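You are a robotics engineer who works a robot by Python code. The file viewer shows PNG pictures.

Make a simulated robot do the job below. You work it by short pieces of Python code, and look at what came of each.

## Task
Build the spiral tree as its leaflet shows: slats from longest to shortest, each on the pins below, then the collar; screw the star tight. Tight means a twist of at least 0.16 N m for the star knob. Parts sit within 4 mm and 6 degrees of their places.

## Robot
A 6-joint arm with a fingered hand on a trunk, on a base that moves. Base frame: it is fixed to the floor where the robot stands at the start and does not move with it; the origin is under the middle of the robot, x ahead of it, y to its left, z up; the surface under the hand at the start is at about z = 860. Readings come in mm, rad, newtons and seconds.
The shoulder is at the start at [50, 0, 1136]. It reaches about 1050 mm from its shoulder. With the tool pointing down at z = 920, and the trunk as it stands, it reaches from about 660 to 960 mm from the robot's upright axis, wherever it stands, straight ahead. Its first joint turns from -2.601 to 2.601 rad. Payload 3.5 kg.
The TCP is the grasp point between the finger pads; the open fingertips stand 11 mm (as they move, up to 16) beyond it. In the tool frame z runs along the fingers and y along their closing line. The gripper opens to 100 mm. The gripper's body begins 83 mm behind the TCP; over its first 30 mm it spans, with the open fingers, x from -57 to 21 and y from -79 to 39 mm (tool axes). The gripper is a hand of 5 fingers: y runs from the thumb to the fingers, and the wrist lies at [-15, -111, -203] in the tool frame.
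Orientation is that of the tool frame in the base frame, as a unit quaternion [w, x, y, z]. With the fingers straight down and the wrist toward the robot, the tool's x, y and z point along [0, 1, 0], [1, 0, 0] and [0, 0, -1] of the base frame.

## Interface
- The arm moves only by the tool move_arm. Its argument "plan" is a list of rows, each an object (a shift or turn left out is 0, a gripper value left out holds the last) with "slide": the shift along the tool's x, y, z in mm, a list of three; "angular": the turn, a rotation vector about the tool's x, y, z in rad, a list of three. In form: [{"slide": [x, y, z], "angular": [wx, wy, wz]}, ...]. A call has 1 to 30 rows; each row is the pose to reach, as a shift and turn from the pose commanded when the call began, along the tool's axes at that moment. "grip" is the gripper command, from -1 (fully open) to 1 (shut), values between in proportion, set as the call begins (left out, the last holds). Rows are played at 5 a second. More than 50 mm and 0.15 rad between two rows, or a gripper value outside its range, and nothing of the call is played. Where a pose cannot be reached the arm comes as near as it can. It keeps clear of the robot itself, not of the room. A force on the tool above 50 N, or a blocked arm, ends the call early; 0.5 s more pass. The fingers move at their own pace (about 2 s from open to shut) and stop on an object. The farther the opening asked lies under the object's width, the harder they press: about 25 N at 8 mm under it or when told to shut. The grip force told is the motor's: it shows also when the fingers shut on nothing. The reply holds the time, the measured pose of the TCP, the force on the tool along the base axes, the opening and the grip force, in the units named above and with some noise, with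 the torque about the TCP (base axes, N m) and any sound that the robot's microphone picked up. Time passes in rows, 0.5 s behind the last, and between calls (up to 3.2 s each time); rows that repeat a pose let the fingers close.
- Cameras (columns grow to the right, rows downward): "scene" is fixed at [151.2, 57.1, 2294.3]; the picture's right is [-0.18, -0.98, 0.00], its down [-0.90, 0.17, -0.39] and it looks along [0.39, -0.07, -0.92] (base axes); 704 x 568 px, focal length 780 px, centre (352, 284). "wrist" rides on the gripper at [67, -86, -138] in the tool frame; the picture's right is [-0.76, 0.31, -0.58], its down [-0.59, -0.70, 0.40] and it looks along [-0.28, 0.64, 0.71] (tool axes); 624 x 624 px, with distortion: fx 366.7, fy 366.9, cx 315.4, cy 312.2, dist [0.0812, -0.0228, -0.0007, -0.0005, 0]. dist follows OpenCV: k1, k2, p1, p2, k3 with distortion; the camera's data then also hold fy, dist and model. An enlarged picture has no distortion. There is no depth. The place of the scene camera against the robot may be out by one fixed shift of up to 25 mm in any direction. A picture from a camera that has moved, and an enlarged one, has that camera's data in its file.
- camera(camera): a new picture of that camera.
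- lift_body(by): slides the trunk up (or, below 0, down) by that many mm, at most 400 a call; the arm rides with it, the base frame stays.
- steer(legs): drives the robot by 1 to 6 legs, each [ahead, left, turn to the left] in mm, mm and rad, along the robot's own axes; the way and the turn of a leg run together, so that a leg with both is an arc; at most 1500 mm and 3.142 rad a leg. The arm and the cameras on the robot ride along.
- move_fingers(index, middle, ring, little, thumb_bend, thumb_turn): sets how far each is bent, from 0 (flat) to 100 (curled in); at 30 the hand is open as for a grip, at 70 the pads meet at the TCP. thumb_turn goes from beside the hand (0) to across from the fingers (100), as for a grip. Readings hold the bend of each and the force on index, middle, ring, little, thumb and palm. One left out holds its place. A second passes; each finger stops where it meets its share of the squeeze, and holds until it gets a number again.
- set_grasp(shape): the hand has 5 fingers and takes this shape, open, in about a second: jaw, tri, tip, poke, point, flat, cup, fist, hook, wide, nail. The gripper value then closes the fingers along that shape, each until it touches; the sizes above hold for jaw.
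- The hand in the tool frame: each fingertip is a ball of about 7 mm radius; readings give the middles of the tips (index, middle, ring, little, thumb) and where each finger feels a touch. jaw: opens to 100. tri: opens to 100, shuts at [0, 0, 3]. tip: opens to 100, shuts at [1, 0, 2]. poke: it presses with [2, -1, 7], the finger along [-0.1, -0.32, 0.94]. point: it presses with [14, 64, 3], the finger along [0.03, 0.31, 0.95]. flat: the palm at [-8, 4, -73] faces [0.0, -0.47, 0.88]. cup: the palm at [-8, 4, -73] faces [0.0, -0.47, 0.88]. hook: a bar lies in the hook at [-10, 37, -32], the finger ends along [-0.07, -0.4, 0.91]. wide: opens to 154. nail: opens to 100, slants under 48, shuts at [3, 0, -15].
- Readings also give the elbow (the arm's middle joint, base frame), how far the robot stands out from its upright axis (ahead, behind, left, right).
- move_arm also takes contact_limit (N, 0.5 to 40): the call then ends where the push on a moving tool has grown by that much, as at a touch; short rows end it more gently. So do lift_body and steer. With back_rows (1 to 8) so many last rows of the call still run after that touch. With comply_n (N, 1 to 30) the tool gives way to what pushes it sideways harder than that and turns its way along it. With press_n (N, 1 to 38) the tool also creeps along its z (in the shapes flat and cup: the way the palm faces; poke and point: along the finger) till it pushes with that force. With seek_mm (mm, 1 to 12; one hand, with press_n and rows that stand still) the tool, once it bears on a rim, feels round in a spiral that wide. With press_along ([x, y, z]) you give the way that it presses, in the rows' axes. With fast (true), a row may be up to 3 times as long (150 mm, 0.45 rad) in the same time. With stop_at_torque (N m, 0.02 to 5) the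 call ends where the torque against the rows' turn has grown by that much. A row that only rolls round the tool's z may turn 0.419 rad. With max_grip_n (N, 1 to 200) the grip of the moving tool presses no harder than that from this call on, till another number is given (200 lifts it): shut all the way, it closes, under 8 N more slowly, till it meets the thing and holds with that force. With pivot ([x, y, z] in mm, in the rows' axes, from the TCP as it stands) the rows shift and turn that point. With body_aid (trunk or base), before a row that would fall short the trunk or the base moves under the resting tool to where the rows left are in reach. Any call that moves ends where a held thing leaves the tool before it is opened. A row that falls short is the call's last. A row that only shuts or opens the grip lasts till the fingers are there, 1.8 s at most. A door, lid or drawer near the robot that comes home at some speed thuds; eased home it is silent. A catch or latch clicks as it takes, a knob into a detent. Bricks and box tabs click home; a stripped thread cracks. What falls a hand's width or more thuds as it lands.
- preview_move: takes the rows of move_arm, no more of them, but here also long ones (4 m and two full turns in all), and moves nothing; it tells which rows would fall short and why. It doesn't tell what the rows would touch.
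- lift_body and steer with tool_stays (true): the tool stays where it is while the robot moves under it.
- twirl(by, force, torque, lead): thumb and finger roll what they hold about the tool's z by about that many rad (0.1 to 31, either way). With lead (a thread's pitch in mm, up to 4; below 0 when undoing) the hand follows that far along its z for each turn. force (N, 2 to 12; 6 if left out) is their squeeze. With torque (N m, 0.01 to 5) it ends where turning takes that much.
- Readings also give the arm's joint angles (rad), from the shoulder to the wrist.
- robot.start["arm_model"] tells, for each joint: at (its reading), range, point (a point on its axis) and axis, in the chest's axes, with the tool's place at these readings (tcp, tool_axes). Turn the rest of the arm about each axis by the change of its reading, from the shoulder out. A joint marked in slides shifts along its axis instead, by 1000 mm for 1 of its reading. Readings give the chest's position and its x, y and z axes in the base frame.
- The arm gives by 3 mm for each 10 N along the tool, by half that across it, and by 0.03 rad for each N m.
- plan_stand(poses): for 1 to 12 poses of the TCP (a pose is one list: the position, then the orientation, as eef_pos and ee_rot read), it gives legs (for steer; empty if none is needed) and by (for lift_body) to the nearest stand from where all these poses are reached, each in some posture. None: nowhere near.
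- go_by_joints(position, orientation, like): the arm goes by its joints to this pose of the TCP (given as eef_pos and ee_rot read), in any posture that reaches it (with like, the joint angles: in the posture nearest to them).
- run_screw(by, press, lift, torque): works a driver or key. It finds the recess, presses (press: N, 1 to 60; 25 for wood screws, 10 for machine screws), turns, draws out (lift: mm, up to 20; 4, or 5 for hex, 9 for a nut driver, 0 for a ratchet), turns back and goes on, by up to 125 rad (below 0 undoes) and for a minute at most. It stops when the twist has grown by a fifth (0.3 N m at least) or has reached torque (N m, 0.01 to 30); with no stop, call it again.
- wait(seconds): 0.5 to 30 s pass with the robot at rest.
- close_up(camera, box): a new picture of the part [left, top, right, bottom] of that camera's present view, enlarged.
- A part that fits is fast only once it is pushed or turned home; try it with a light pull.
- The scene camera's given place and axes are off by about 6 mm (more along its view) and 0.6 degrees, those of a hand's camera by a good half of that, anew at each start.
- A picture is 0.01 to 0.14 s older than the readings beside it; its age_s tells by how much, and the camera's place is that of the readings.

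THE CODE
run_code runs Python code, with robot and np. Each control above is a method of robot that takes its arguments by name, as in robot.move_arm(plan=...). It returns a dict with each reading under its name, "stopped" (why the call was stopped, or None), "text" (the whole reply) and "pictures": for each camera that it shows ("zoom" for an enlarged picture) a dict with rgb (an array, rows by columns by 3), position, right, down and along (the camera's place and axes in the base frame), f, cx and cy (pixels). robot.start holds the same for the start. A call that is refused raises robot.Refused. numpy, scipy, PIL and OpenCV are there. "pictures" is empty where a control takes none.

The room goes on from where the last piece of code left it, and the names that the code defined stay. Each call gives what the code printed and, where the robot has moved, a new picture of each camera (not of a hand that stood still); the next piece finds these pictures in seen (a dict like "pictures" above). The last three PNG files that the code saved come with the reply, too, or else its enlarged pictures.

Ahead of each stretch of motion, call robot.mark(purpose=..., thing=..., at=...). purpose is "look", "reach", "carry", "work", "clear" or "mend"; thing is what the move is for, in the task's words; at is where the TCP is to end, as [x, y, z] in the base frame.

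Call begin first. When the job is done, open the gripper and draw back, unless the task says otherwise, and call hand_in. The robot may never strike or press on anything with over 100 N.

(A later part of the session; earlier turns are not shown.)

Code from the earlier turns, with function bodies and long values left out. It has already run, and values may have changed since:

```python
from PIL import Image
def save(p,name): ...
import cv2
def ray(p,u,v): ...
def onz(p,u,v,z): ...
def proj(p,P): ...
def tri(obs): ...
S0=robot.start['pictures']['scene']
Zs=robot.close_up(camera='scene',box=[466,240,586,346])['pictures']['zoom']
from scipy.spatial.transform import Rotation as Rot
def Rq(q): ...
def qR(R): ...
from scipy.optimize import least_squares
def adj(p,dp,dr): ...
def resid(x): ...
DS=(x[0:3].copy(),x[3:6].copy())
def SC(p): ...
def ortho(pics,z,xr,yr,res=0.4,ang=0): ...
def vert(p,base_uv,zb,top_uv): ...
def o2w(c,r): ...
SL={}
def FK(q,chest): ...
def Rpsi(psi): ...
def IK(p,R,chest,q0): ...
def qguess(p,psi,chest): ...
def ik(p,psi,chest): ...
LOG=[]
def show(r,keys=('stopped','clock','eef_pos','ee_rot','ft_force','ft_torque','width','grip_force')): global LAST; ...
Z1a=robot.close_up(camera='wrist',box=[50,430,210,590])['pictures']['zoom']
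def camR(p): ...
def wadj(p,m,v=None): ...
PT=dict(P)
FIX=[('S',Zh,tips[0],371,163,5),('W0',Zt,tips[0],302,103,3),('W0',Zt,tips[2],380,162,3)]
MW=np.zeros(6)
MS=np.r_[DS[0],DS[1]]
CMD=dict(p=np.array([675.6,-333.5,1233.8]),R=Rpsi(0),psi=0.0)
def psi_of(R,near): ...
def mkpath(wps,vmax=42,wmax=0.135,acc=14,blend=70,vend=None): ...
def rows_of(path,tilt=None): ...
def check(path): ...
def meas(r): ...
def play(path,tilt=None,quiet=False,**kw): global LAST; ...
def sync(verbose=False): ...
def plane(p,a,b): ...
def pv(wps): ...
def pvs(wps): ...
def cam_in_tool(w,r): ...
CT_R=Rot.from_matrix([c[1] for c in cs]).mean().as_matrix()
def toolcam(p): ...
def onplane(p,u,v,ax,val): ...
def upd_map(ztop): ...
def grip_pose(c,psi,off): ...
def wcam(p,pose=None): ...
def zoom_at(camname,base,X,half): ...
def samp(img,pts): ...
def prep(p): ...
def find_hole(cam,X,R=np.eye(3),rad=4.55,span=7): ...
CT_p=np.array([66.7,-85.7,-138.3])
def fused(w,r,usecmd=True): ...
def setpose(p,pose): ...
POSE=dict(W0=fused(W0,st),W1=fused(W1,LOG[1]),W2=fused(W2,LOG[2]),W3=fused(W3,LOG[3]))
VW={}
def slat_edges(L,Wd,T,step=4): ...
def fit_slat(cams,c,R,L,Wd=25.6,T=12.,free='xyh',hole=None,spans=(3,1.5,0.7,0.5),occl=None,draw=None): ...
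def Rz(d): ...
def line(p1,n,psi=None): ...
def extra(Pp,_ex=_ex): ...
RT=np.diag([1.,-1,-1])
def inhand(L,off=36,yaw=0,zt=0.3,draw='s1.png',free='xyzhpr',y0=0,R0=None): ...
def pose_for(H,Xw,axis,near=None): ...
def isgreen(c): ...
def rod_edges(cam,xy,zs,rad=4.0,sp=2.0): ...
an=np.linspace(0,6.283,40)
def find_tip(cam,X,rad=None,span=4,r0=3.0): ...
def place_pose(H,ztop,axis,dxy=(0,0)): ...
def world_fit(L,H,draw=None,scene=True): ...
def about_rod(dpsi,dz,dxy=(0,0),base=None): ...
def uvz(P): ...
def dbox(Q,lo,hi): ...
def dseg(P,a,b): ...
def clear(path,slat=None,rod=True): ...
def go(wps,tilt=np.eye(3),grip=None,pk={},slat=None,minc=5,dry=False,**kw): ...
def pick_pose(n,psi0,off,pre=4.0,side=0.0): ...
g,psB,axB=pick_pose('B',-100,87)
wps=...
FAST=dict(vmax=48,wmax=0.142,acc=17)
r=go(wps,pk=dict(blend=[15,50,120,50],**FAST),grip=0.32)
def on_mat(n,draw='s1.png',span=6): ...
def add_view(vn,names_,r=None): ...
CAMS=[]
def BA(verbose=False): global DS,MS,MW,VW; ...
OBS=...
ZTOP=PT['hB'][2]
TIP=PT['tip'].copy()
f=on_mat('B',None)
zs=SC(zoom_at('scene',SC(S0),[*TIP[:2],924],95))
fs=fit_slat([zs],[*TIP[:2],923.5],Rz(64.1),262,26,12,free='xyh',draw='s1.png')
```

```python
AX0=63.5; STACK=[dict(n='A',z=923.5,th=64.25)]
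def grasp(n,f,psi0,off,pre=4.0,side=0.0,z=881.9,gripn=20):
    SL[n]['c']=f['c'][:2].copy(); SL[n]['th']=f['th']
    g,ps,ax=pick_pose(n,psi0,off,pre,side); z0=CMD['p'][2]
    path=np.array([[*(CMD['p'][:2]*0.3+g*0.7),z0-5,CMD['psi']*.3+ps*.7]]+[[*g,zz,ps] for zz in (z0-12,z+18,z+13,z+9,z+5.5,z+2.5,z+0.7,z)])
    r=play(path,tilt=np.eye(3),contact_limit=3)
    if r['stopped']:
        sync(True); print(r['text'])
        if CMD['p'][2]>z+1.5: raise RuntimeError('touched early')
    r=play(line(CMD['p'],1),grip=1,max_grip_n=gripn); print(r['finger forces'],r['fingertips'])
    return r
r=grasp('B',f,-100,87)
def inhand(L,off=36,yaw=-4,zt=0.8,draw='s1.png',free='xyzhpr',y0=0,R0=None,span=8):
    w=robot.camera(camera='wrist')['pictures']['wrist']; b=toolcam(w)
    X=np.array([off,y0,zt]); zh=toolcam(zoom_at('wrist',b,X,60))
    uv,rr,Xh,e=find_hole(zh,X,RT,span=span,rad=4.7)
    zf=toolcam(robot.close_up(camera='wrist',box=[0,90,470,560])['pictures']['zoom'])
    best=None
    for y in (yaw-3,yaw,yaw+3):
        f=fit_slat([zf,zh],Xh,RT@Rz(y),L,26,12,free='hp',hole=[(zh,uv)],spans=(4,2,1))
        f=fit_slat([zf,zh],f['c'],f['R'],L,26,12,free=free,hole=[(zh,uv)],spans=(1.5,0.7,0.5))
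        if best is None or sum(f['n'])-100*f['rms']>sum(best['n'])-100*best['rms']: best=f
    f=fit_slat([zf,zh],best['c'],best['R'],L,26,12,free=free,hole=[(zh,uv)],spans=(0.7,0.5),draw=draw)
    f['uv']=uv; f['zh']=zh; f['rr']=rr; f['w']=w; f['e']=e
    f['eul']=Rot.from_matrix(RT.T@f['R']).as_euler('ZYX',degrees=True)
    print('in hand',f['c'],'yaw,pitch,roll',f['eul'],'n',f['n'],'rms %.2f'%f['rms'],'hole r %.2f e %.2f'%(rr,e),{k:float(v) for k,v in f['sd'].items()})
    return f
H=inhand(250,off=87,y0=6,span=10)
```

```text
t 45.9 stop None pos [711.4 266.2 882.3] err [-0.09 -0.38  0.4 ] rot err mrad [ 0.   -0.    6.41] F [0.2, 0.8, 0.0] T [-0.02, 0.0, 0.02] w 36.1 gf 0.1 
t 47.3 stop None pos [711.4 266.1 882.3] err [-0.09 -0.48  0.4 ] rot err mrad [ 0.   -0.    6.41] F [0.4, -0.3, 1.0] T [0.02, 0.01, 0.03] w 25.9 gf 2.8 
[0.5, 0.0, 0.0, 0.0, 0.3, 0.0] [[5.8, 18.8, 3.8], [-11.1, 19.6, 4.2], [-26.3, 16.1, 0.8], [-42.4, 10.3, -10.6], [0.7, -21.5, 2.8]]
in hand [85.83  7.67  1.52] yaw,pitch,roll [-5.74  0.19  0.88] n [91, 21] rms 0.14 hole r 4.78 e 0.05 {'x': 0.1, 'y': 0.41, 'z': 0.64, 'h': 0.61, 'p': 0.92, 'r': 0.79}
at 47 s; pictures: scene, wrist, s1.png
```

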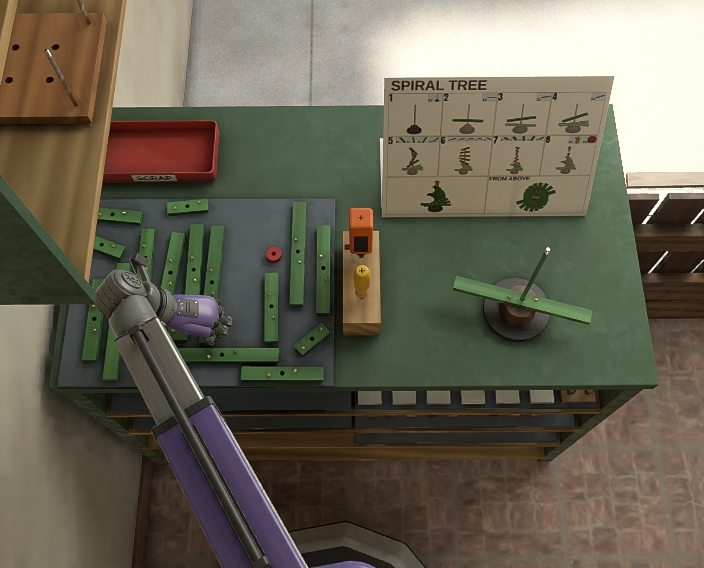

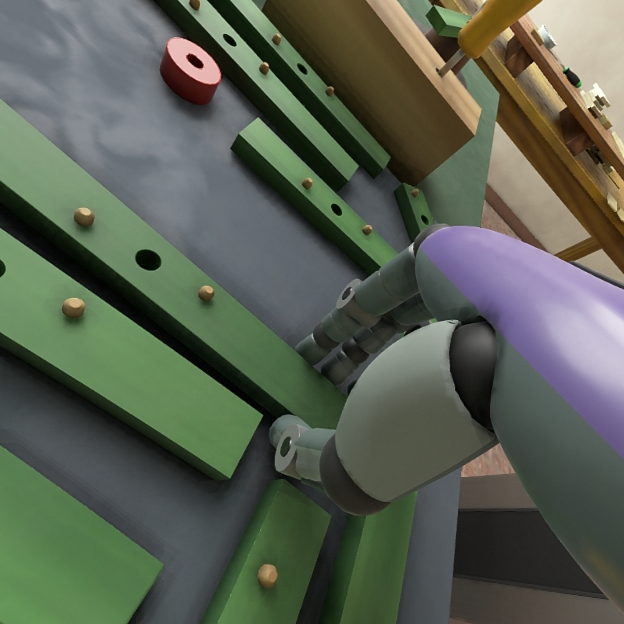

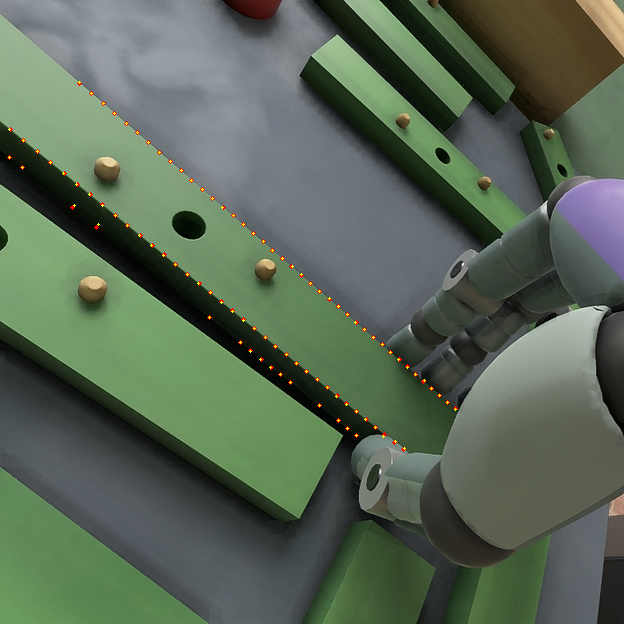

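```python
r=robot.wait(seconds=0.5); LAST=r; print(r['grip_force'],r['finger forces'],r['fingertips'])
assert r['grip_force']>17
H=inhand(250,off=86,y0=7,span=8,draw=None)
BIAS=Rot.from_euler('ZYX',[0,0.3,0.3],degrees=True).as_matrix()
def place_pose(H,ztop,axis,dxy=(0,0)):
    Hh=dict(c=H['c'],R=H['R']@BIAS.T); return pose_for(Hh,np.r_[TIP[:2]+dxy,ztop],axis)
p,ps,tl=place_pose(H,TIP[2]+12+36,AX0+20); print(p,ps)
robot.mark(purpose='carry',thing='second longest slat',at=[float(p[0]),float(p[1]),936])
c=CMD['p'].copy()
wps=[(c[0],c[1],945,CMD['psi']),(690,175,1090,-75),(660,0,1190,-45),(*p,ps)]
r=go(wps,pk=dict(blend=[40,90,120],vmax=44,wmax=0.13,acc=12),slat=(86,250),minc=12)
print(r['finger forces'],r['fingertips'])
H=inhand(250,off=H['c'][0],y0=H['c'][1]-2,zt=2.5,span=10)
```

```text
19.9 [9.1, 4.8, 1.8, 0.0, 16.0, 0.0] [[5.8, 18.8, 3.8], [-11.3, 17.9, 3.6], [-27.9, 15.2, -0.1], [-43.6, 15.6, -12.0], [0.0, -16.8, 1.2]]
in hand [86.17 10.57  0.71] yaw,pitch,roll [-6.46  0.02  3.45] n [101, 31] rms 0.13 hole r 4.70 e 0.05 {'x': 0.06, 'y': 0.18, 'z': 0.3, 'h': 0.64, 'p': 0.91, 'r': 0.44}
[ 630.67 -414.33 1189.57] -0.011034200425160647
23 rows; clearance {'cab': (12, 5, 19), 'star': (55, 0, 6), 'rod': (26, 20, 55)}
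t 53.5 stop None pos [ 631.  -413.7 1190.8] err [0.33 0.63 1.23] rot err mrad [-4.24  4.24 -2.64] F [0.2, -0.6, -0.3] T [-0.02, 0.0, 0.01] w 20.6 gf 20.1 
[10.5, 5.5, 2.5, 0.1, 18.5, 0.0] [[5.9, 18.9, 3.9], [-11.1, 17.0, 3.9], [-28.1, 15.1, -0.3], [-42.7, 15.2, -11.7], [0.7, -18.0, 2.0]]
in hand [86.11  8.18  2.14] yaw,pitch,roll [-5.22  0.45  3.05] n [103, 28] rms 0.13 hole r 4.68 e 0.06 {'x': 0.06, 'y': 0.18, 'z': 0.3, 'h': 0.6, 'p': 0.89, 'r': 0.51}
at 54 s; pictures: scene, wrist, s1.png
```

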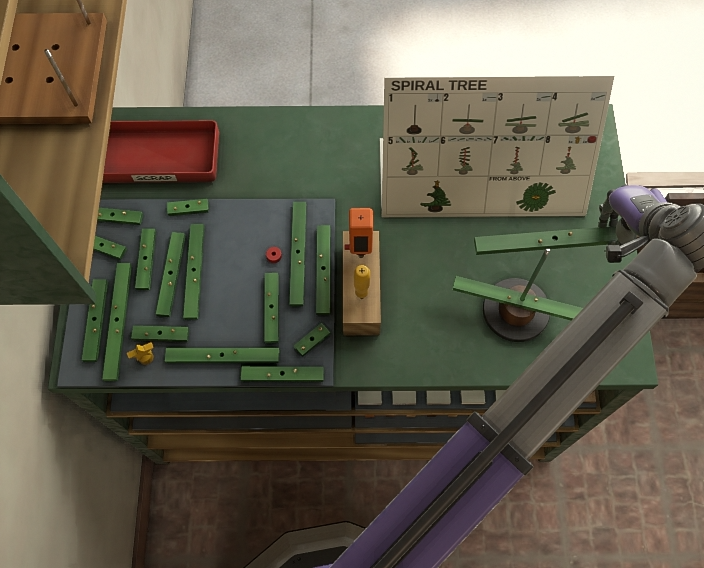

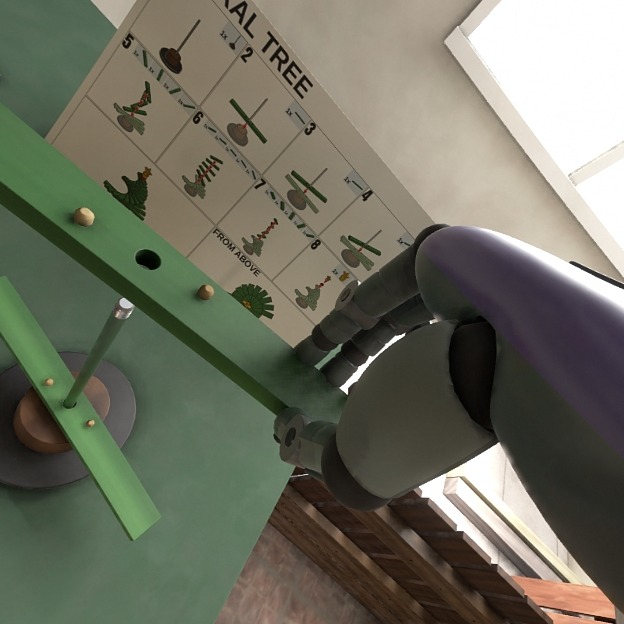

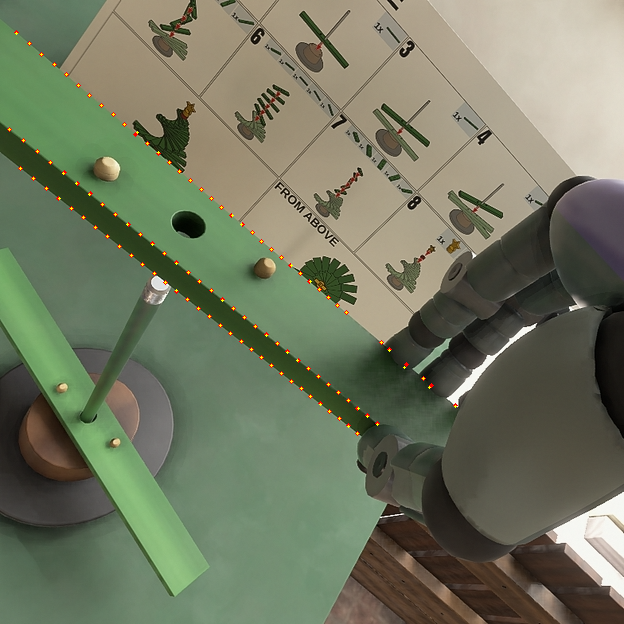

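```python
def see_tip(H,L,draw='s2.png'):
    pose=(CMD['p'].copy(),CMD['R'].copy()); cb=wadj(setpose(dict(H['w']),pose),MW)
    zt=wadj(setpose(zoom_at('wrist',cb,TIP-[0,0,8],52),pose),MW)
    e,s=rod_edges(zt,TIP[:2],np.arange(TIP[2]-30,TIP[2]-9,4.),sp=2.5); good=np.abs(e[:,2]-7.93)<0.25
    lat=np.median(e[good,1]) if good.any() else np.nan
    cands=[find_tip(zt,TIP+np.nan_to_num(lat)*s+k*np.array([s[1],-s[0],0]),rad=3.0,span=0.7) for k in(-2,-1,0,1,2)]
    t=min(cands,key=lambda t:t[3]/max(t[4],1)**1.0+(1 if t[4]<22 else 0))
    d=(t[2]-TIP)[:2]; cw_=pose[0]+pose[1]@H['c']; Rw=pose[1]@H['R']
    print('tip seen',d,'e %.3f n %d'%(t[3],t[4]),'side by rod %.2f by tip %.2f'%(lat,d@s[:2]),'| hole-tip',cw_-t[2],Rot.from_matrix(Rw).as_euler('ZYX',degrees=True))
    if draw:
        im=zt['rgb'].copy()
        for uv in proj(zt,t[2]+np.stack([3*np.cos(an),3*np.sin(an),0*an],1)): cv2.circle(im,tuple(np.round(uv).astype(int)),1,(255,0,0),-1)
        Image.fromarray(im).save(draw)
    zs=SC(zoom_at('scene',SC(S0),cw_,int(max(50,L*0.42)))); fs=fit_slat([zs],cw_-np.r_[d,0],Rw,L,26,12,free='xyh'); print('scene hole-tip',fs['c']-TIP,round(fs['th'],2),fs['n'])
    ok=t[3]<0.04 and t[4]>=22 and (np.isnan(lat) or abs(lat-d@s[:2])<0.4)
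    return d,ok,fs,zt,t
d,ok,fs,zt,t=see_tip(H,250); print(ok)
```

```text
tip seen [ 0.23 -0.03] e 0.011 n 59 side by rod 0.15 by tip -0.08 | hole-tip [-2.7  -0.01 46.95] [84.77  0.45  3.05]
scene hole-tip [-2.56  0.81 46.95] 84.71 [180]
True
at 54 s; pictures: s2.png
```

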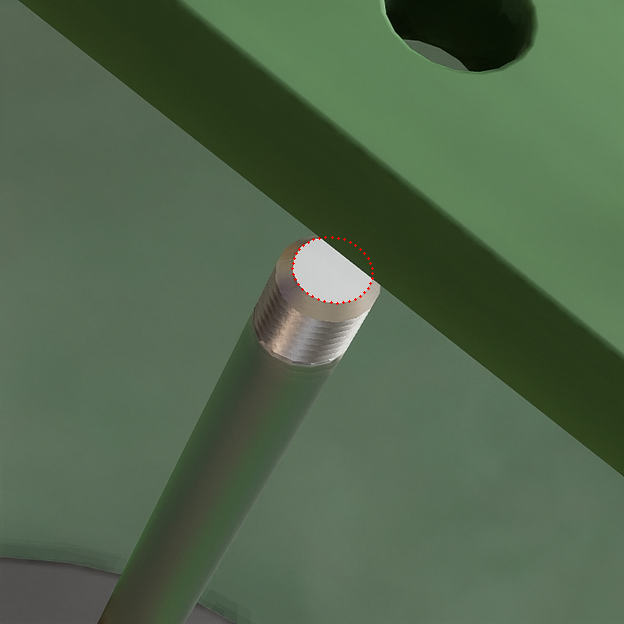

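```python
def rows_of(path,tilt=None,nt=None):
    rows=[]; R0=CMD['R']; T0=Rpsi(CMD['psi']).T@R0; T1=T0 if tilt is None else tilt
    dT=Rot.from_matrix(T0.T@T1).as_rotvec(); n=nt or len(path); prev=np.zeros(3)
    for i,w in enumerate(path):
        R=Rpsi(w[3])@T0@Rot.from_rotvec(dT*min(1,(i+1)/n)).as_matrix()
        rv=Rot.from_matrix(R0.T@R).as_rotvec(); an_=np.linalg.norm(rv)
        if an_>1e-6:
            alt=rv*(an_-2*np.pi)/an_
            if np.linalg.norm(alt-prev)<np.linalg.norm(rv-prev): rv=alt
        prev=rv
        rows.append(dict(slide=[float(v) for v in R0.T@(w[:3]-CMD['p'])],angular=[float(v) for v in rv]))
    return rows,R
def play(path,tilt=None,quiet=False,nt=None,**kw):
    rows,R=rows_of(path,tilt,nt); assert len(rows)<=30,len(rows)
    r=robot.move_arm(plan=rows,**kw); global LAST; LAST=r; LOG.append(r)
    p,Rm=meas(r); short='out of reach' in r['text']
    if r['stopped'] or short or kw.get('press_n') or kw.get('comply_n'):
        CMD['psi']=psi_of(Rm,np.mean([path[-1][3],CMD['psi']])); sync()
    else:
        CMD['p']=np.array(path[-1][:3],float); CMD['R']=R; CMD['psi']=float(path[-1][3])
    r['cmd']=(CMD['p'].copy(),CMD['R'].copy())
    extra_=[l for l in r['text'].split('\n') if any(s in l for s in('sound','heard','thud','click','out of reach','left the'))]
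    if not quiet: print('t',r['clock'],'stop',(r['stopped'] or '')[:60],'pos',p,'err',p-path[-1][:3],'mrad',Rot.from_matrix(Rm@R.T).as_rotvec()*1000,'F',r['ft_force'],'T',r['ft_torque'],'w',r['width'],'gf',r['grip_force'],extra_)
    return r
def thread(H,axis,d,zend,axis0=None,lim=3):
    """from the hover: line up, pass the tip, slide down till the slat's top is at zend"""
    axis0=axis if axis0 is None else axis0; zt=TIP[2]+12
    p,ps,tl=place_pose(H,zt+14,axis0,d); ps+=360*np.round((CMD['psi']-ps)/360); a=np.r_[CMD['p'],CMD['psi']]; b=np.r_[p,ps]
    path=[a+(b-a)*[s,s,t,s] for s,t in((.35,.25),(.75,.6),(1,1))]
    zs=[zt+8,zt+3.5,zt+1,zt-1.5,zt-5,zt-10,zt-16]; zs=[z for z in zs if z>zend+2]
    n=max(1,int(np.ceil((zs[-1]-zend)/(25 if abs(axis-axis0)<1 else 10)))); n=min(n,19); z2=np.linspace(zs[-1],zend,n+1)[1:]
    for z,ax in [(z,axis0) for z in zs]+[(z,axis0+(axis-axis0)*np.clip((i+1-0.25*n)/(0.7*n),0,1)) for i,z in enumerate(z2)]:
        p,ps,_=place_pose(H,z,ax,d); ps+=360*np.round((CMD['psi']-ps)/360); path.append(np.r_[p,ps])
    path=np.array(path); t=robot.preview_move(plan=rows_of(path,tl,3)[0])['text'].split('\n')[0]
    if not t.startswith('every'): raise RuntimeError(t)
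    return play(path,tilt=tl,nt=3,contact_limit=lim)
ZS=lambda k: 923.5+12*k
r=thread(H,AX0+20,d*0.5+[0,-0.2],ZS(1)+10); print(r['finger forces'])
f=world_fit(250,H); save(f['zh'],'s1.png')
```

```text
t 57.2 stop stopped in row 11: the force on the tool changed by as much  pos [ 629.6 -413.8 1128.9] err [ -1.68   0.5  181.5 ] mrad [0.92 1.29 2.2 ] F [0.3, -0.2, 1.7] T [0.02, 0.02, 0.01] w 21.0 gf 20.1 []
[10.8, 5.6, 0.0, 0.0, 16.1, 0.0]
wrist: [  51.69   26.04 1054.53] [ 24.56  47.67 -59.77] [41, 20] {'x': 1.01, 'y': 0.36, 'z': 1.17, 'h': 1.31, 'p': 0.71, 'r': 2.12}
scene: [  48.65   30.79 1054.53] 31.16 [55]
at 57 s; pictures: scene, wrist, s1.png
```

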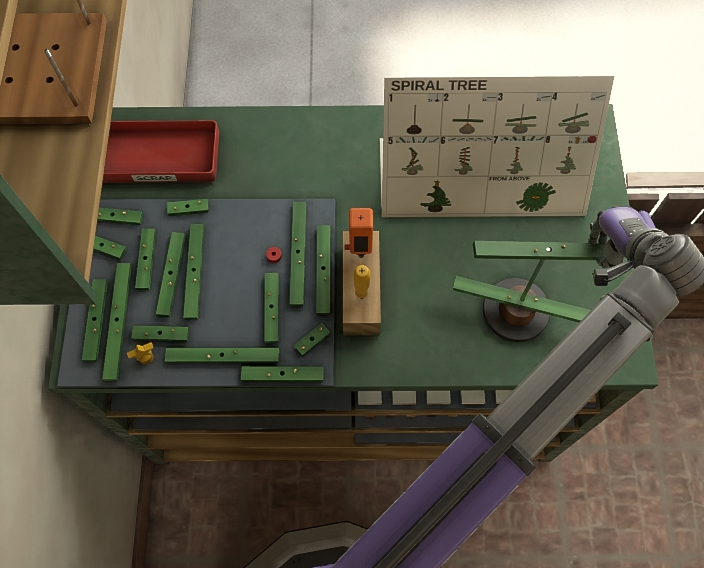

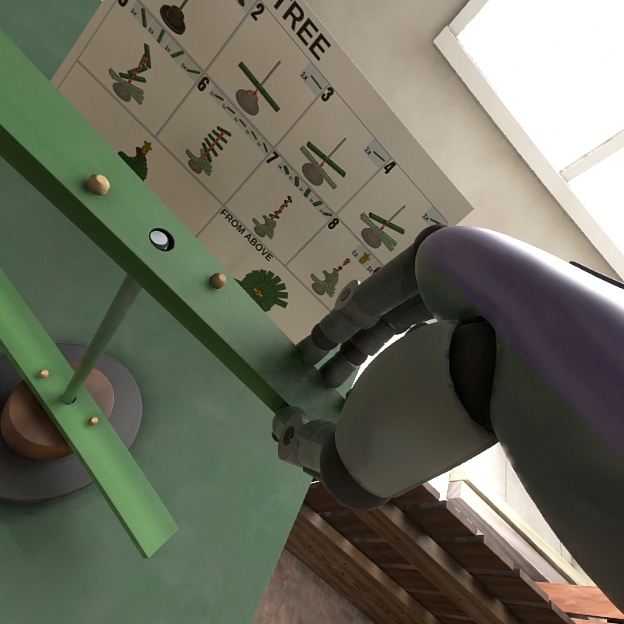

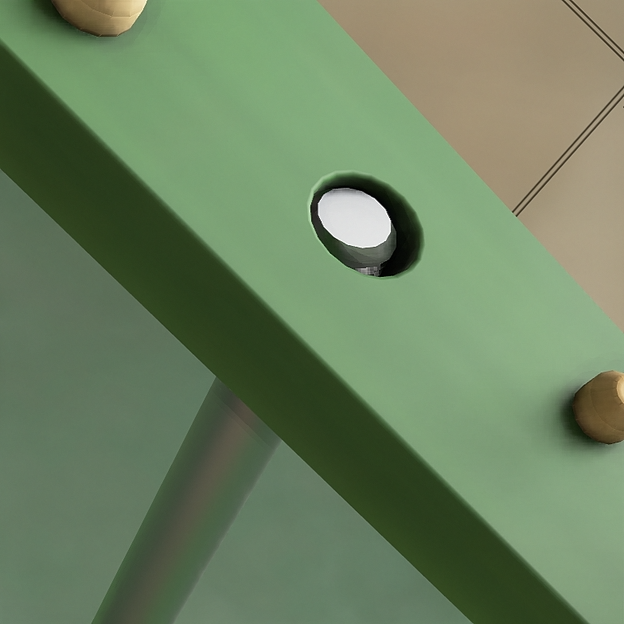

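```python
print(LAST['text']); print(CMD)
pose=(CMD['p'].copy(),CMD['R'].copy()); w=robot.camera(camera='wrist')['pictures']['wrist']; cb=wadj(setpose(dict(w),pose),MW)
X=TIP+[0,0,0.5]; zh=wadj(setpose(zoom_at('wrist',cb,X,60),pose),MW); zf=wadj(setpose(robot.close_up(camera='wrist',box=[0,0,470,470])['pictures']['zoom'],pose),MW)
zs=SC(zoom_at('scene',SC(S0),X,105))
def Rypr(y,p,r): return Rot.from_euler('ZYX',[y,p,r],degrees=True).as_matrix()
uv,rr,Xh,e=find_hole(zh,X,Rypr(84,-8,0),rad=4.7,span=3); print(rr,Xh-TIP,e)
for pit in(-5,-8,-11):
    f=fit_slat([zf,zh],Xh,Rypr(84,pit,0),250,26,12,free='xyzhpr',hole=[(zh,uv)],spans=(3,2,1,.7,.5),draw='s1.png'); print(f['c']-TIP,Rot.from_matrix(f['R']).as_euler('ZYX',degrees=True),f['n'],f['rms'])
f=fit_slat([zs,zf,zh],f['c'],f['R'],250,26,12,free='xyzhpr',hole=[(zh,uv)],spans=(3,2,1,.7,.5),draw='s2.png'); print(f['c']-TIP,Rot.from_matrix(f['R']).as_euler('ZYX',degrees=True),f['n'],f['rms'])
print(find_tip(zh,TIP,rad=3,span=2)[2]-TIP,find_tip(zs,TIP,rad=3,span=2)[2]-TIP)
```

```text
clock: 57.2
eef_pos: [629.6, -413.8, 1128.9]
ee_rot: [0.017, 0.714, 0.7, 0.016]
ft_force: [0.3, -0.2, 1.7]
ft_torque: [0.02, 0.02, 0.01]
width: 21.0
grip_force: 20.1
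shape: jaw
bend: [62.0, 62.0, 68.0, 66.0, 61.0, 100.0]
finger forces: [10.8, 5.6, 0.0, 0.0, 16.1, 0.0]
fingertips: [[5.9, 18.9, 3.9], [-11.1, 17.0, 3.9], [-27.3, 11.0, -1.7], [-42.7, 15.2, -11.7], [0.6, -17.9, 1.6]]
touch: [[7.2, 13.7, 2.9], [-10.1, 12.9, 5.8], -, -, [0.3, -13.5, 3.0]]
joint angles: [0.979, 1.751, 0.0, 0.213, 0.564, -1.346, -0.972]
elbow: [457.5, -343.7, 1309.1]
joints allow a turn about the tool's z of: [2.793, -0.175]
trunk travel left (down, up): [-699.0, 11.0]
robot x, y, heading: [81.7, 141.0, 0.0]
stands out: [603.0, 346.0, 313.0, 619.0]
chest position: [79.9, 139.0, 1202.3]
chest axes: [[1.0, -0.0001, -0.0003], [0.0001, 1.0, 0.0005], [0.0003, -0.0005, 1.0]]
stopped in row 11: the force on the tool changed by as much as was asked; the commanded pose now lies on the row's line, as far along as the tool got
{'p': array([ 630.82, -414.41, 1128.94]), 'R': array([[ 0.02,  1.  ,  0.05],
       [ 1.  , -0.02, -0.  ],
       [-0.  ,  0.05, -1.  ]]), 'psi': np.float64(-1.257223794357762)}
4.788706063670034 [ 0.61 -0.99  0.37] 0.050553128545358206
[-0.29 -1.25  1.58] [83.21 -9.32  1.48] [99, 25] 0.1330341226325036
[-0.3  -1.25  1.58] [83.23 -9.36  1.48] [99, 25] 0.1309255446261585
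[-0.3  -1.25  1.59] [83.22 -9.34  1.48] [99, 25] 0.13077574256343935
[-0.95 -1.19  2.46] [83.25 -9.26  1.87] [180, 97, 25] 0.2364466858245773
[0.76 0.24 0.  ] [ 0.18 -0.04  0.  ]
at 57 s; pictures: s1.png, s2.png
```

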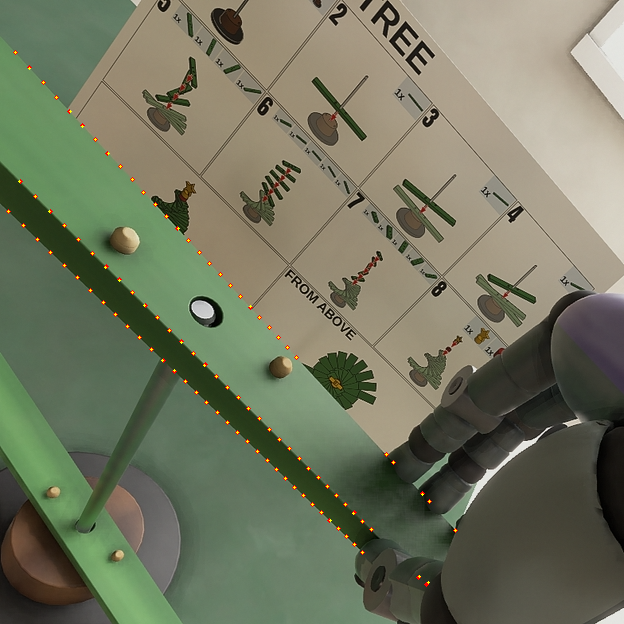

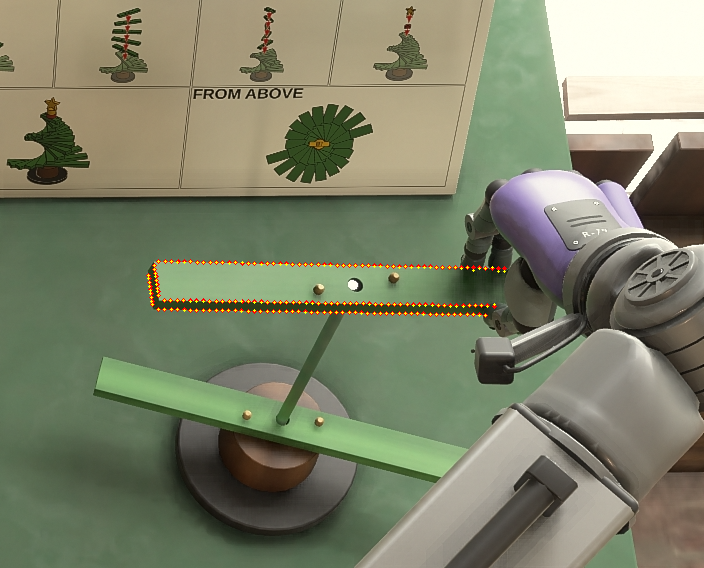

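```python
robot.mark(purpose='mend',thing='second longest slat, level it on the rod',at=[float(CMD['p'][0]),float(CMD['p'][1]),1140])
Hc=dict(c=pose[1].T@(np.array([*(TIP[:2]+[-0.5,-1.25]),TIP[2]+1.8])-pose[0]),R=pose[1].T@Rypr(83.25,-9.3,1.5)); print(Hc['c'],Rot.from_matrix(RT.T@Hc['R']).as_euler('ZYX',degrees=True))
def move_to(p,R,n,**kw):
    ps=psi_of(R,CMD['psi']); return play(line(p,n,ps),tilt=Rpsi(ps).T@R,**kw)
Rw=Rypr(83.4,-2.0,0.5); R=Rw@Hc['R'].T; p=np.array([*(TIP[:2]+[0.1,-0.2]),TIP[2]+1.0])-R@Hc['c']; print(p-CMD['p'])
r=move_to(p,R,5,contact_limit=4); print(r['finger forces'],r['fingertips'])
def wfit(L,c0,R0,tries=((0,0),),hole=True,draw='s1.png',scene=True):
    pose=(CMD['p'].copy(),CMD['R'].copy()); w=robot.camera(camera='wrist')['pictures']['wrist']; cb=wadj(setpose(dict(w),pose),MW)
    zh=wadj(setpose(zoom_at('wrist',cb,c0,70),pose),MW); zf=wadj(setpose(robot.close_up(camera='wrist',box=[0,40,500,540])['pictures']['zoom'],pose),MW)
    best=None
    for dz,dp in tries:
        f=fit_slat([zf,zh],c0+[0,0,dz],R0@Rypr(0,dp,0),L,26,12,free='zhp',spans=(3,2,1))
        f=fit_slat([zf,zh],f['c'],f['R'],L,26,12,free='yzhpr' if False else 'xyzhpr',spans=(1.5,.7,.5))
        f['sc']=sum(f['n'])-100*f['rms']-(300 if np.linalg.norm(f['c']-c0)>15 else 0)
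        if best is None or f['sc']>best['sc']: best=f
    f=best; f['zh']=zh; f['zf']=zf; f['pose']=pose; f['eul']=Rot.from_matrix(f['R']).as_euler('ZYX',degrees=True)
    print('wrist',f['c']-[*TIP[:2],0],f['eul'],f['n'],'%.2f'%f['rms'])
    if scene:
        zs=SC(zoom_at('scene',SC(S0),c0,int(max(50,L*0.42)))); fs=fit_slat([zs],f['c'],f['R'],L,26,12,free='xyh'); print('scene:',fs['c']-[*TIP[:2],0],round(fs['th'],2),fs['n']); f['fs']=fs; f['zs']=zs
    if draw: save(zh,draw)
    return f
f=wfit(250,TIP+[0,0,1.],Rw,tries=((0,0),(-3,2),(-6,4)))
```

```text
[ 85.16   8.78 -13.11] [-5.93 -9.14  4.28]
[ 0.7   0.03 10.18]
t 58.6 stop  pos [ 631.7 -413.5 1138.5] err [ 0.19  0.88 -0.63] mrad [ 5.15  2.02 -0.41] F [0.5, 0.0, -0.2] T [0.0, 0.0, 0.04] w 21.0 gf 19.8 []
[9.9, 5.9, 1.2, 0.0, 16.3, 0.0] [[5.9, 18.9, 3.9], [-11.2, 17.4, 3.0], [-26.5, 10.0, -0.2], [-42.7, 15.2, -11.7], [0.6, -17.9, 1.6]]
wrist [   0.02    0.   1137.07] [83.42  0.59  0.82] [100, 32] 0.13
scene: [  -0.57    0.23 1137.07] 83.41 [166]
at 59 s; pictures: scene, wrist, s1.png
```

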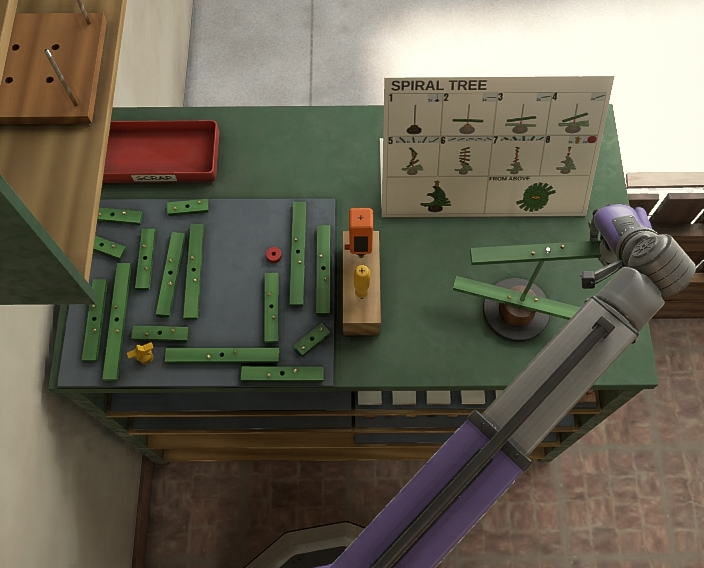

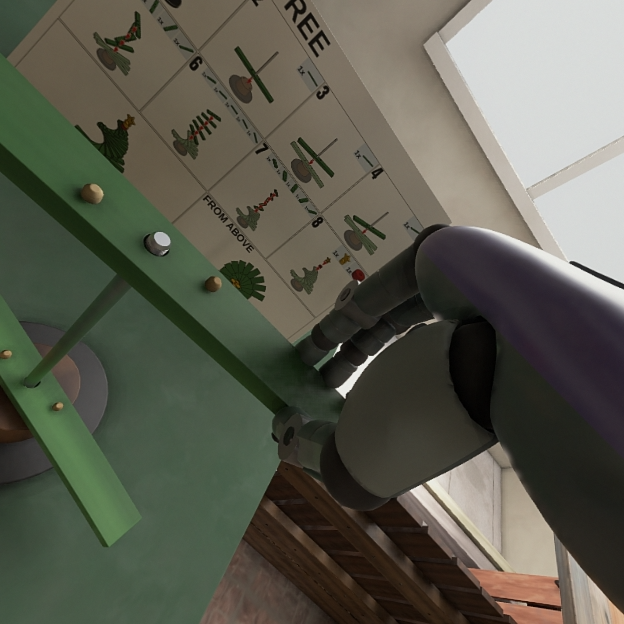

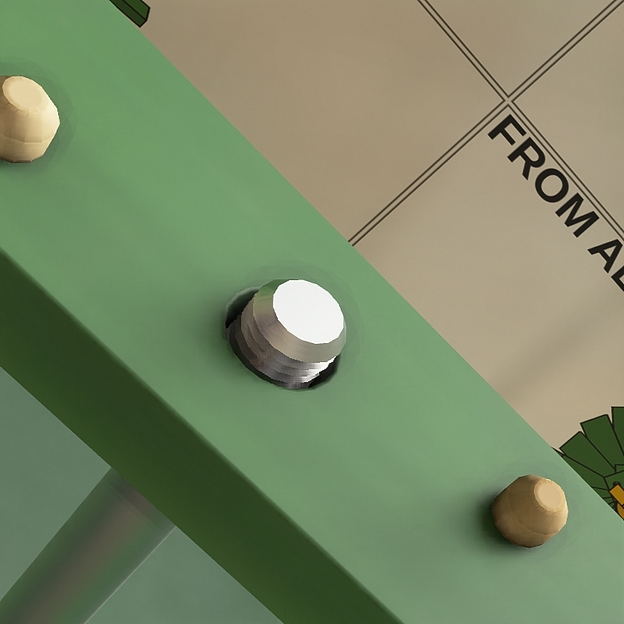

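```python
robot.mark(purpose='carry',thing='second longest slat',at=[float(CMD['p'][0]),float(CMD['p'][1]),934])
def slide(dz,dxy=(0,0),dpsi=0,lim=2,step=20):
    n=max(2,int(np.ceil(abs(dz)/step))); ds=np.r_[min(3,dz/3),np.linspace(0,dz,n+1)[1:]]
    path=np.array([about_rod(dpsi*min(1,(i+1)/2),-d_,np.array(dxy)*min(1,(i+1)/2)) for i,d_ in enumerate(ds)])
    return play(path,contact_limit=lim)
z0=CMD['p'][2]; r=slide(60,(0.3,0))
f=wfit(250,f['c']+[0,0,CMD['p'][2]-z0],f['R'],tries=((0,0),(4,-3),(9,-6))); e,s=rod_edges(f['zh'],TIP[:2],f['c'][2]+np.arange(10,30,5.)); print(e,s)
```

```text
t 61.5 stop  pos [ 633.9 -414.4 1079.1] err [ 2.09 -0.02 -0.03] mrad [ 3.7  -2.2  -0.17] F [-0.3, -0.1, -0.6] T [0.03, -0.02, 0.01] w 21.0 gf 20.3 []
wrist [  -0.97    0.1  1077.55] [84.42  0.1   0.98] [96, 30] 0.12
scene: [  -0.77   -0.24 1077.55] 84.3 [168]
[[1087.55    0.35    7.9    32.71]
 [1092.55    0.32    8.1    12.63]
 [1097.55    0.44    7.82   41.73]
 [1102.55    0.45    7.8    44.25]] [-0.03  1.    0.  ]
at 62 s; pictures: scene, wrist, s1.png
```

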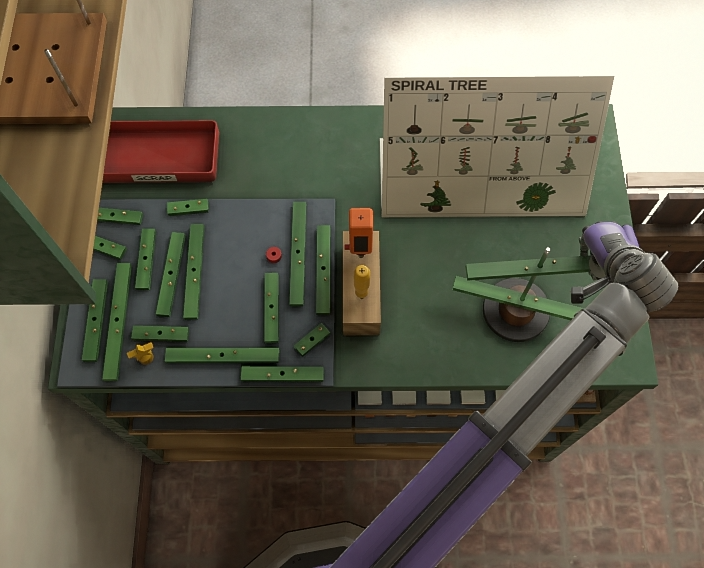

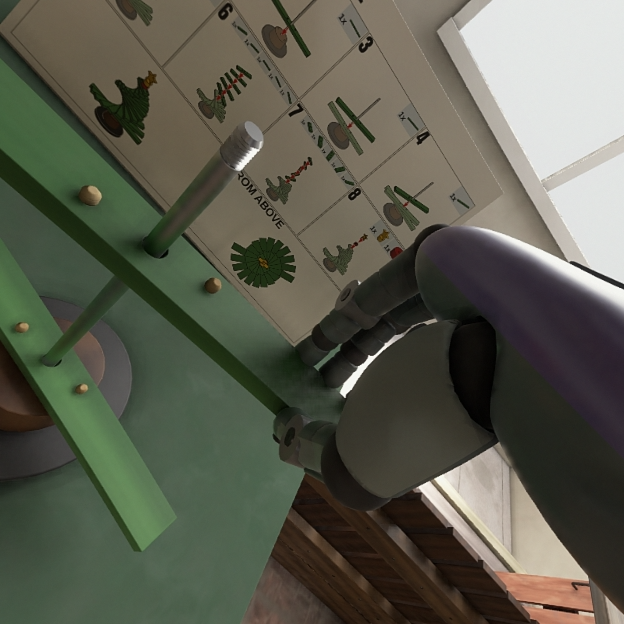

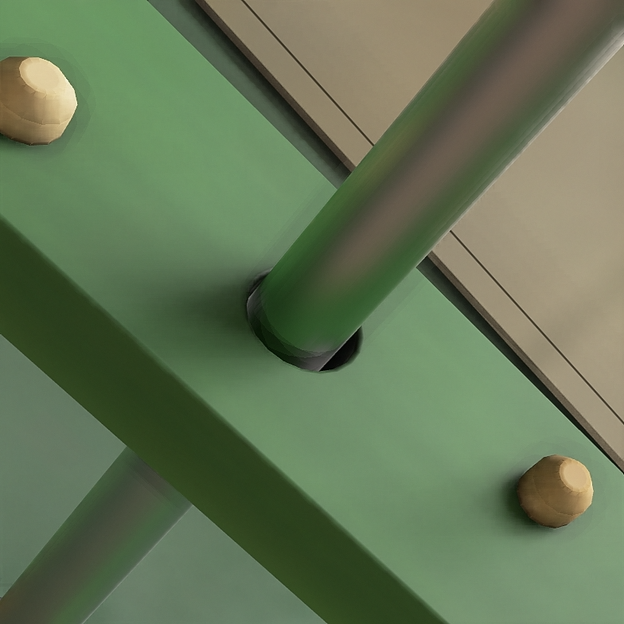

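```python
z0=CMD['p'][2]; r=slide(f['c'][2]-(ZS(1)+9.5),(0.4,0.2),-0.6)
f=wfit(250,f['c']+[0,0,CMD['p'][2]-z0],f['R'],tries=((0,0),(4,-3),(9,-6))); e,s=rod_edges(f['zh'],TIP[:2],f['c'][2]+np.arange(10,30,5.)); print(e,s)
```

```text
t 67.3 stop  pos [ 632.2 -412.9  946.1] err [ 0.89  1.17 -0.48] mrad [-1.83  0.19  2.91] F [-0.1, 1.1, -0.6] T [0.0, -0.01, 0.0] w 21.0 gf 19.8 []
wrist [  0.07  -0.02 945.35] [83.32 -0.11  0.9 ] [102, 31] 0.13
scene: [  0.61  -0.4  945.35] 83.5 [171]
[[955.35   0.45   7.9   37.11]
 [960.35   0.42   7.9   35.13]
 [965.35   0.39   7.92  28.05]
 [970.35   0.36   7.93  26.35]] [-0.01  1.    0.  ]
at 67 s; pictures: scene, wrist, s1.png
```

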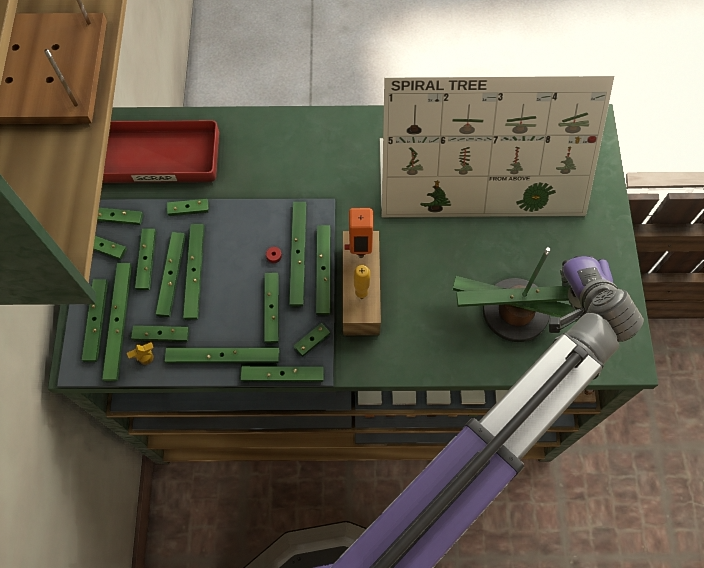

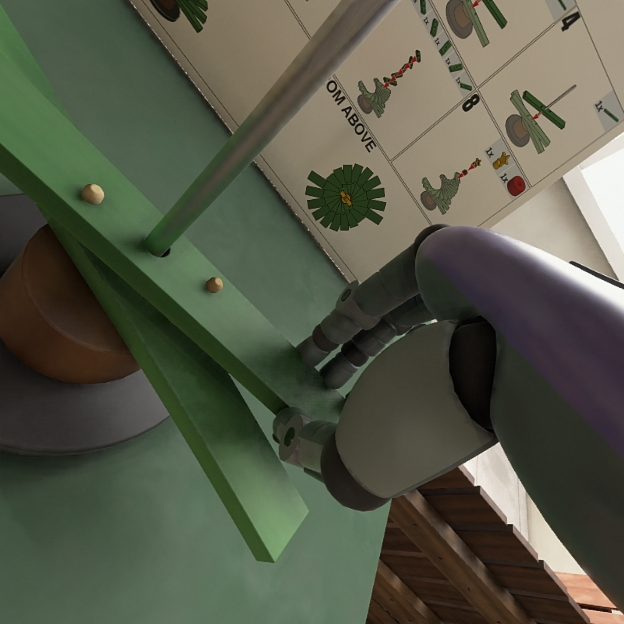

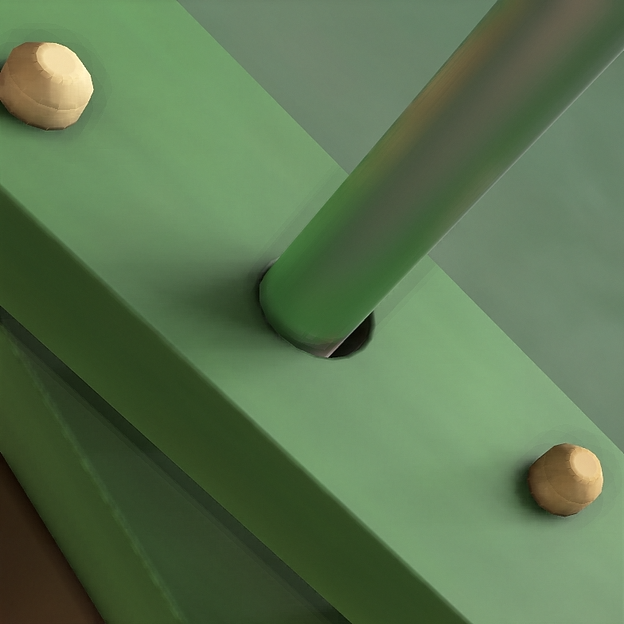

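```python
def seat(dz,dpsi=0,dxy=(0,0),lim=3):
    ds=[1.5,3]+list(np.arange(4.6,dz-0.4,1.5))+[dz]
    path=np.array([about_rod(dpsi*min(1,(i+1)/2),-d_,np.array(dxy)*min(1,(i+1)/2)) for i,d_ in enumerate(ds)])
    return play(path,contact_limit=lim)
z0=CMD['p'][2]; r=seat(10.2,0.3,(-0.2,0.5))
f=wfit(250,f['c']+[0,0,CMD['p'][2]-z0],f['R'],tries=((0,0),(4,-3))); save(f['zf'],'s2.png')
```

```text
t 69.1 stop  pos [ 631.3 -414.7  936.7] err [-0.26 -1.08  0.32] mrad [-0.33  1.39 -5.21] F [0.5, -0.8, 1.4] T [0.01, 0.03, 0.0] w 21.0 gf 20.3 []
wrist [ -0.34   0.01 936.64] [83.84 -1.14  0.78] [103, 30] 0.16
scene: [ -0.28  -0.17 936.64] 83.64 [158]
at 69 s; pictures: scene, wrist, s1.png, s2.png
```

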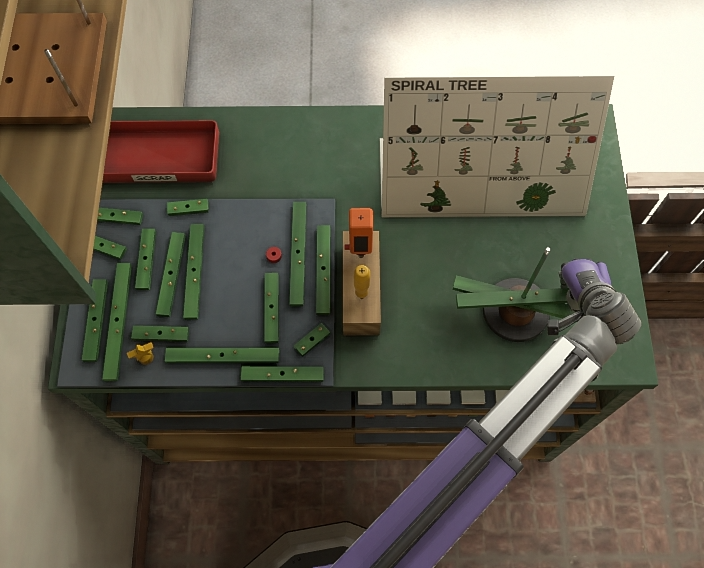

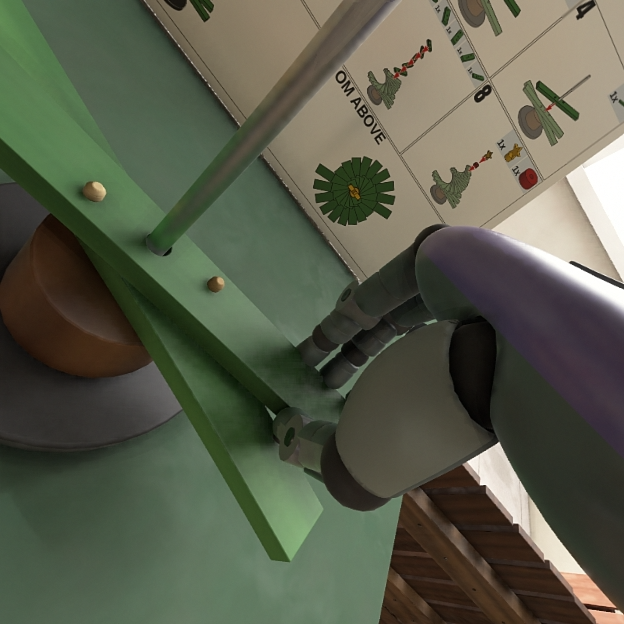

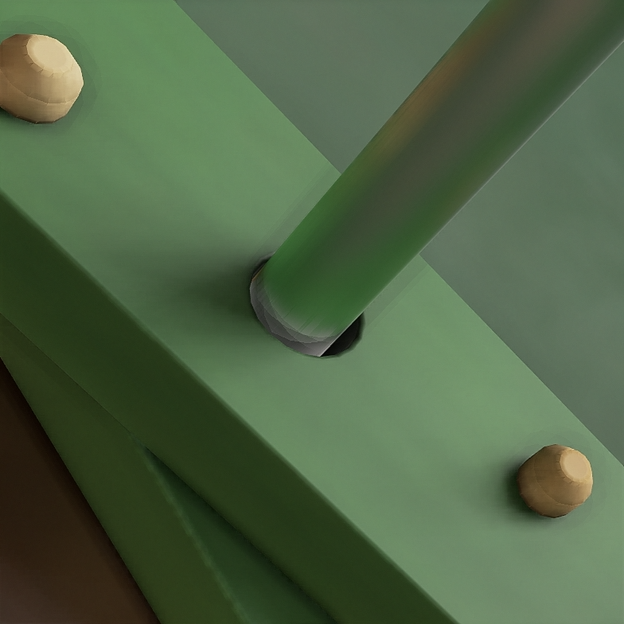

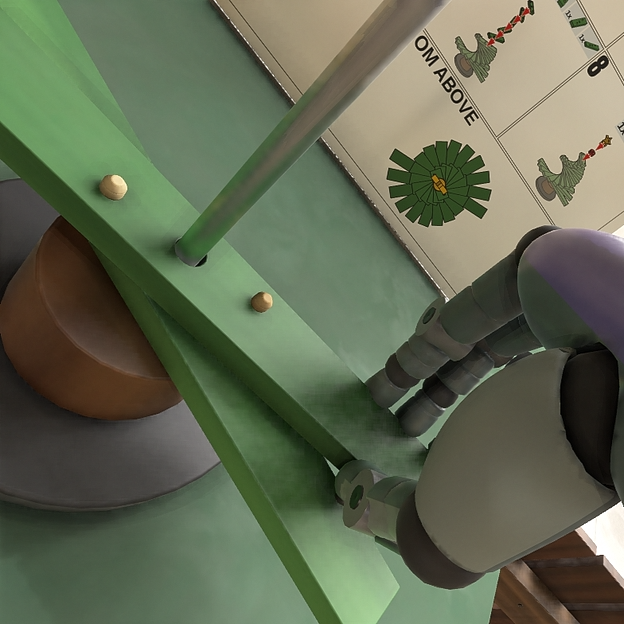

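```python
def release(name,n,k,f,grip=0.3):
    robot.mark(purpose='clear',thing=name,at=[float(v) for v in CMD['p']+[0,0,30]])
    r=play(np.array([[*(CMD['p']+[0,0,dz]),CMD['psi']] for dz in(0.3,0.8,1.2,1.5,1.8)]),grip=grip); 
    L=SL[n]['L']; g=wfit(L,np.r_[TIP[:2],ZS(k)],Rz(f['eul'][0]),draw=None)
    STACK.append(dict(n=n,z=g['c'][2],th=g['fs']['th'])); print(r['fingertips'],'seat error z %.1f heading %.1f'%(g['c'][2]-ZS(k),(g['fs']['th']-AX0-20*k+90)%180-90))
    return g
def up_wps(ztop=1192,dpsi=0):
    c=CMD['p'].copy(); xt=Rpsi(CMD['psi'])[:,0]
    return [(*(c[:2]-2*xt[:2]),c[2]+26,CMD['psi']),(*(c[:2]-12*xt[:2]),max(ztop,c[2]+60),CMD['psi']+dpsi)]
f2=release('second longest slat','B',1,f)
assert abs(f2['c'][2]-ZS(1))<1.5
g,ps,ax=pick_pose('C',80,35,pre=0.5,side=-3.2); print(g,ps)
robot.mark(purpose='reach',thing='third slat',at=[float(g[0]),float(g[1]),882])
wps=up_wps()+[(745,50,1165,38),(g[0],g[1]-50,980,ps),(*g,918,ps)]
r=go(wps,pk=dict(blend=[15,50,120,50],**FAST),minc=5); print(r['fingertips'])
f=on_mat('C')
```

```text
t 71.2 stop  pos [ 632.4 -413.6  937.1] err [ 0.84  0.02 -1.08] mrad [-1.75 -0.   -5.15] F [0.2, 0.3, -0.4] T [0.02, 0.0, -0.04] w 35.7 gf 0.1 []
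wrist [ -0.68   0.07 936.75] [83.39 -0.35  0.59] [103, 30] 0.15
scene: [ -0.27   0.25 936.75] 83.16 [163]
[[6.0, 24.7, 3.6], [-11.2, 24.7, 4.7], [-26.8, 24.1, 0.8], [-43.3, 27.2, -10.8], [0.0, -26.0, 3.3]] seat error z 1.2 heading -0.3
[785.01 429.44] 80.8566370745684
28 rows; clearance {'rod': (35, 8, 4)}
t 77.8 stop  pos [786.1 429.1 917.7] err [ 1.09 -0.34 -0.3 ] mrad [-1.67  4.15  1.44] F [-0.6, 0.0, -0.1] T [0.04, 0.0, -0.01] w 35.6 gf 0.0 []
[[6.0, 24.7, 3.6], [-10.6, 23.8, 3.2], [-26.8, 24.1, 0.8], [-43.3, 27.2, -10.8], [0.0, -26.0, 3.3]]
C moved [-0.76  0.66] -0.18 hole r 4.63 e 0.03 [117, 45] rms 0.16 free z, L: 880.41 238.0
at 78 s; pictures: scene, wrist, s1.png
```

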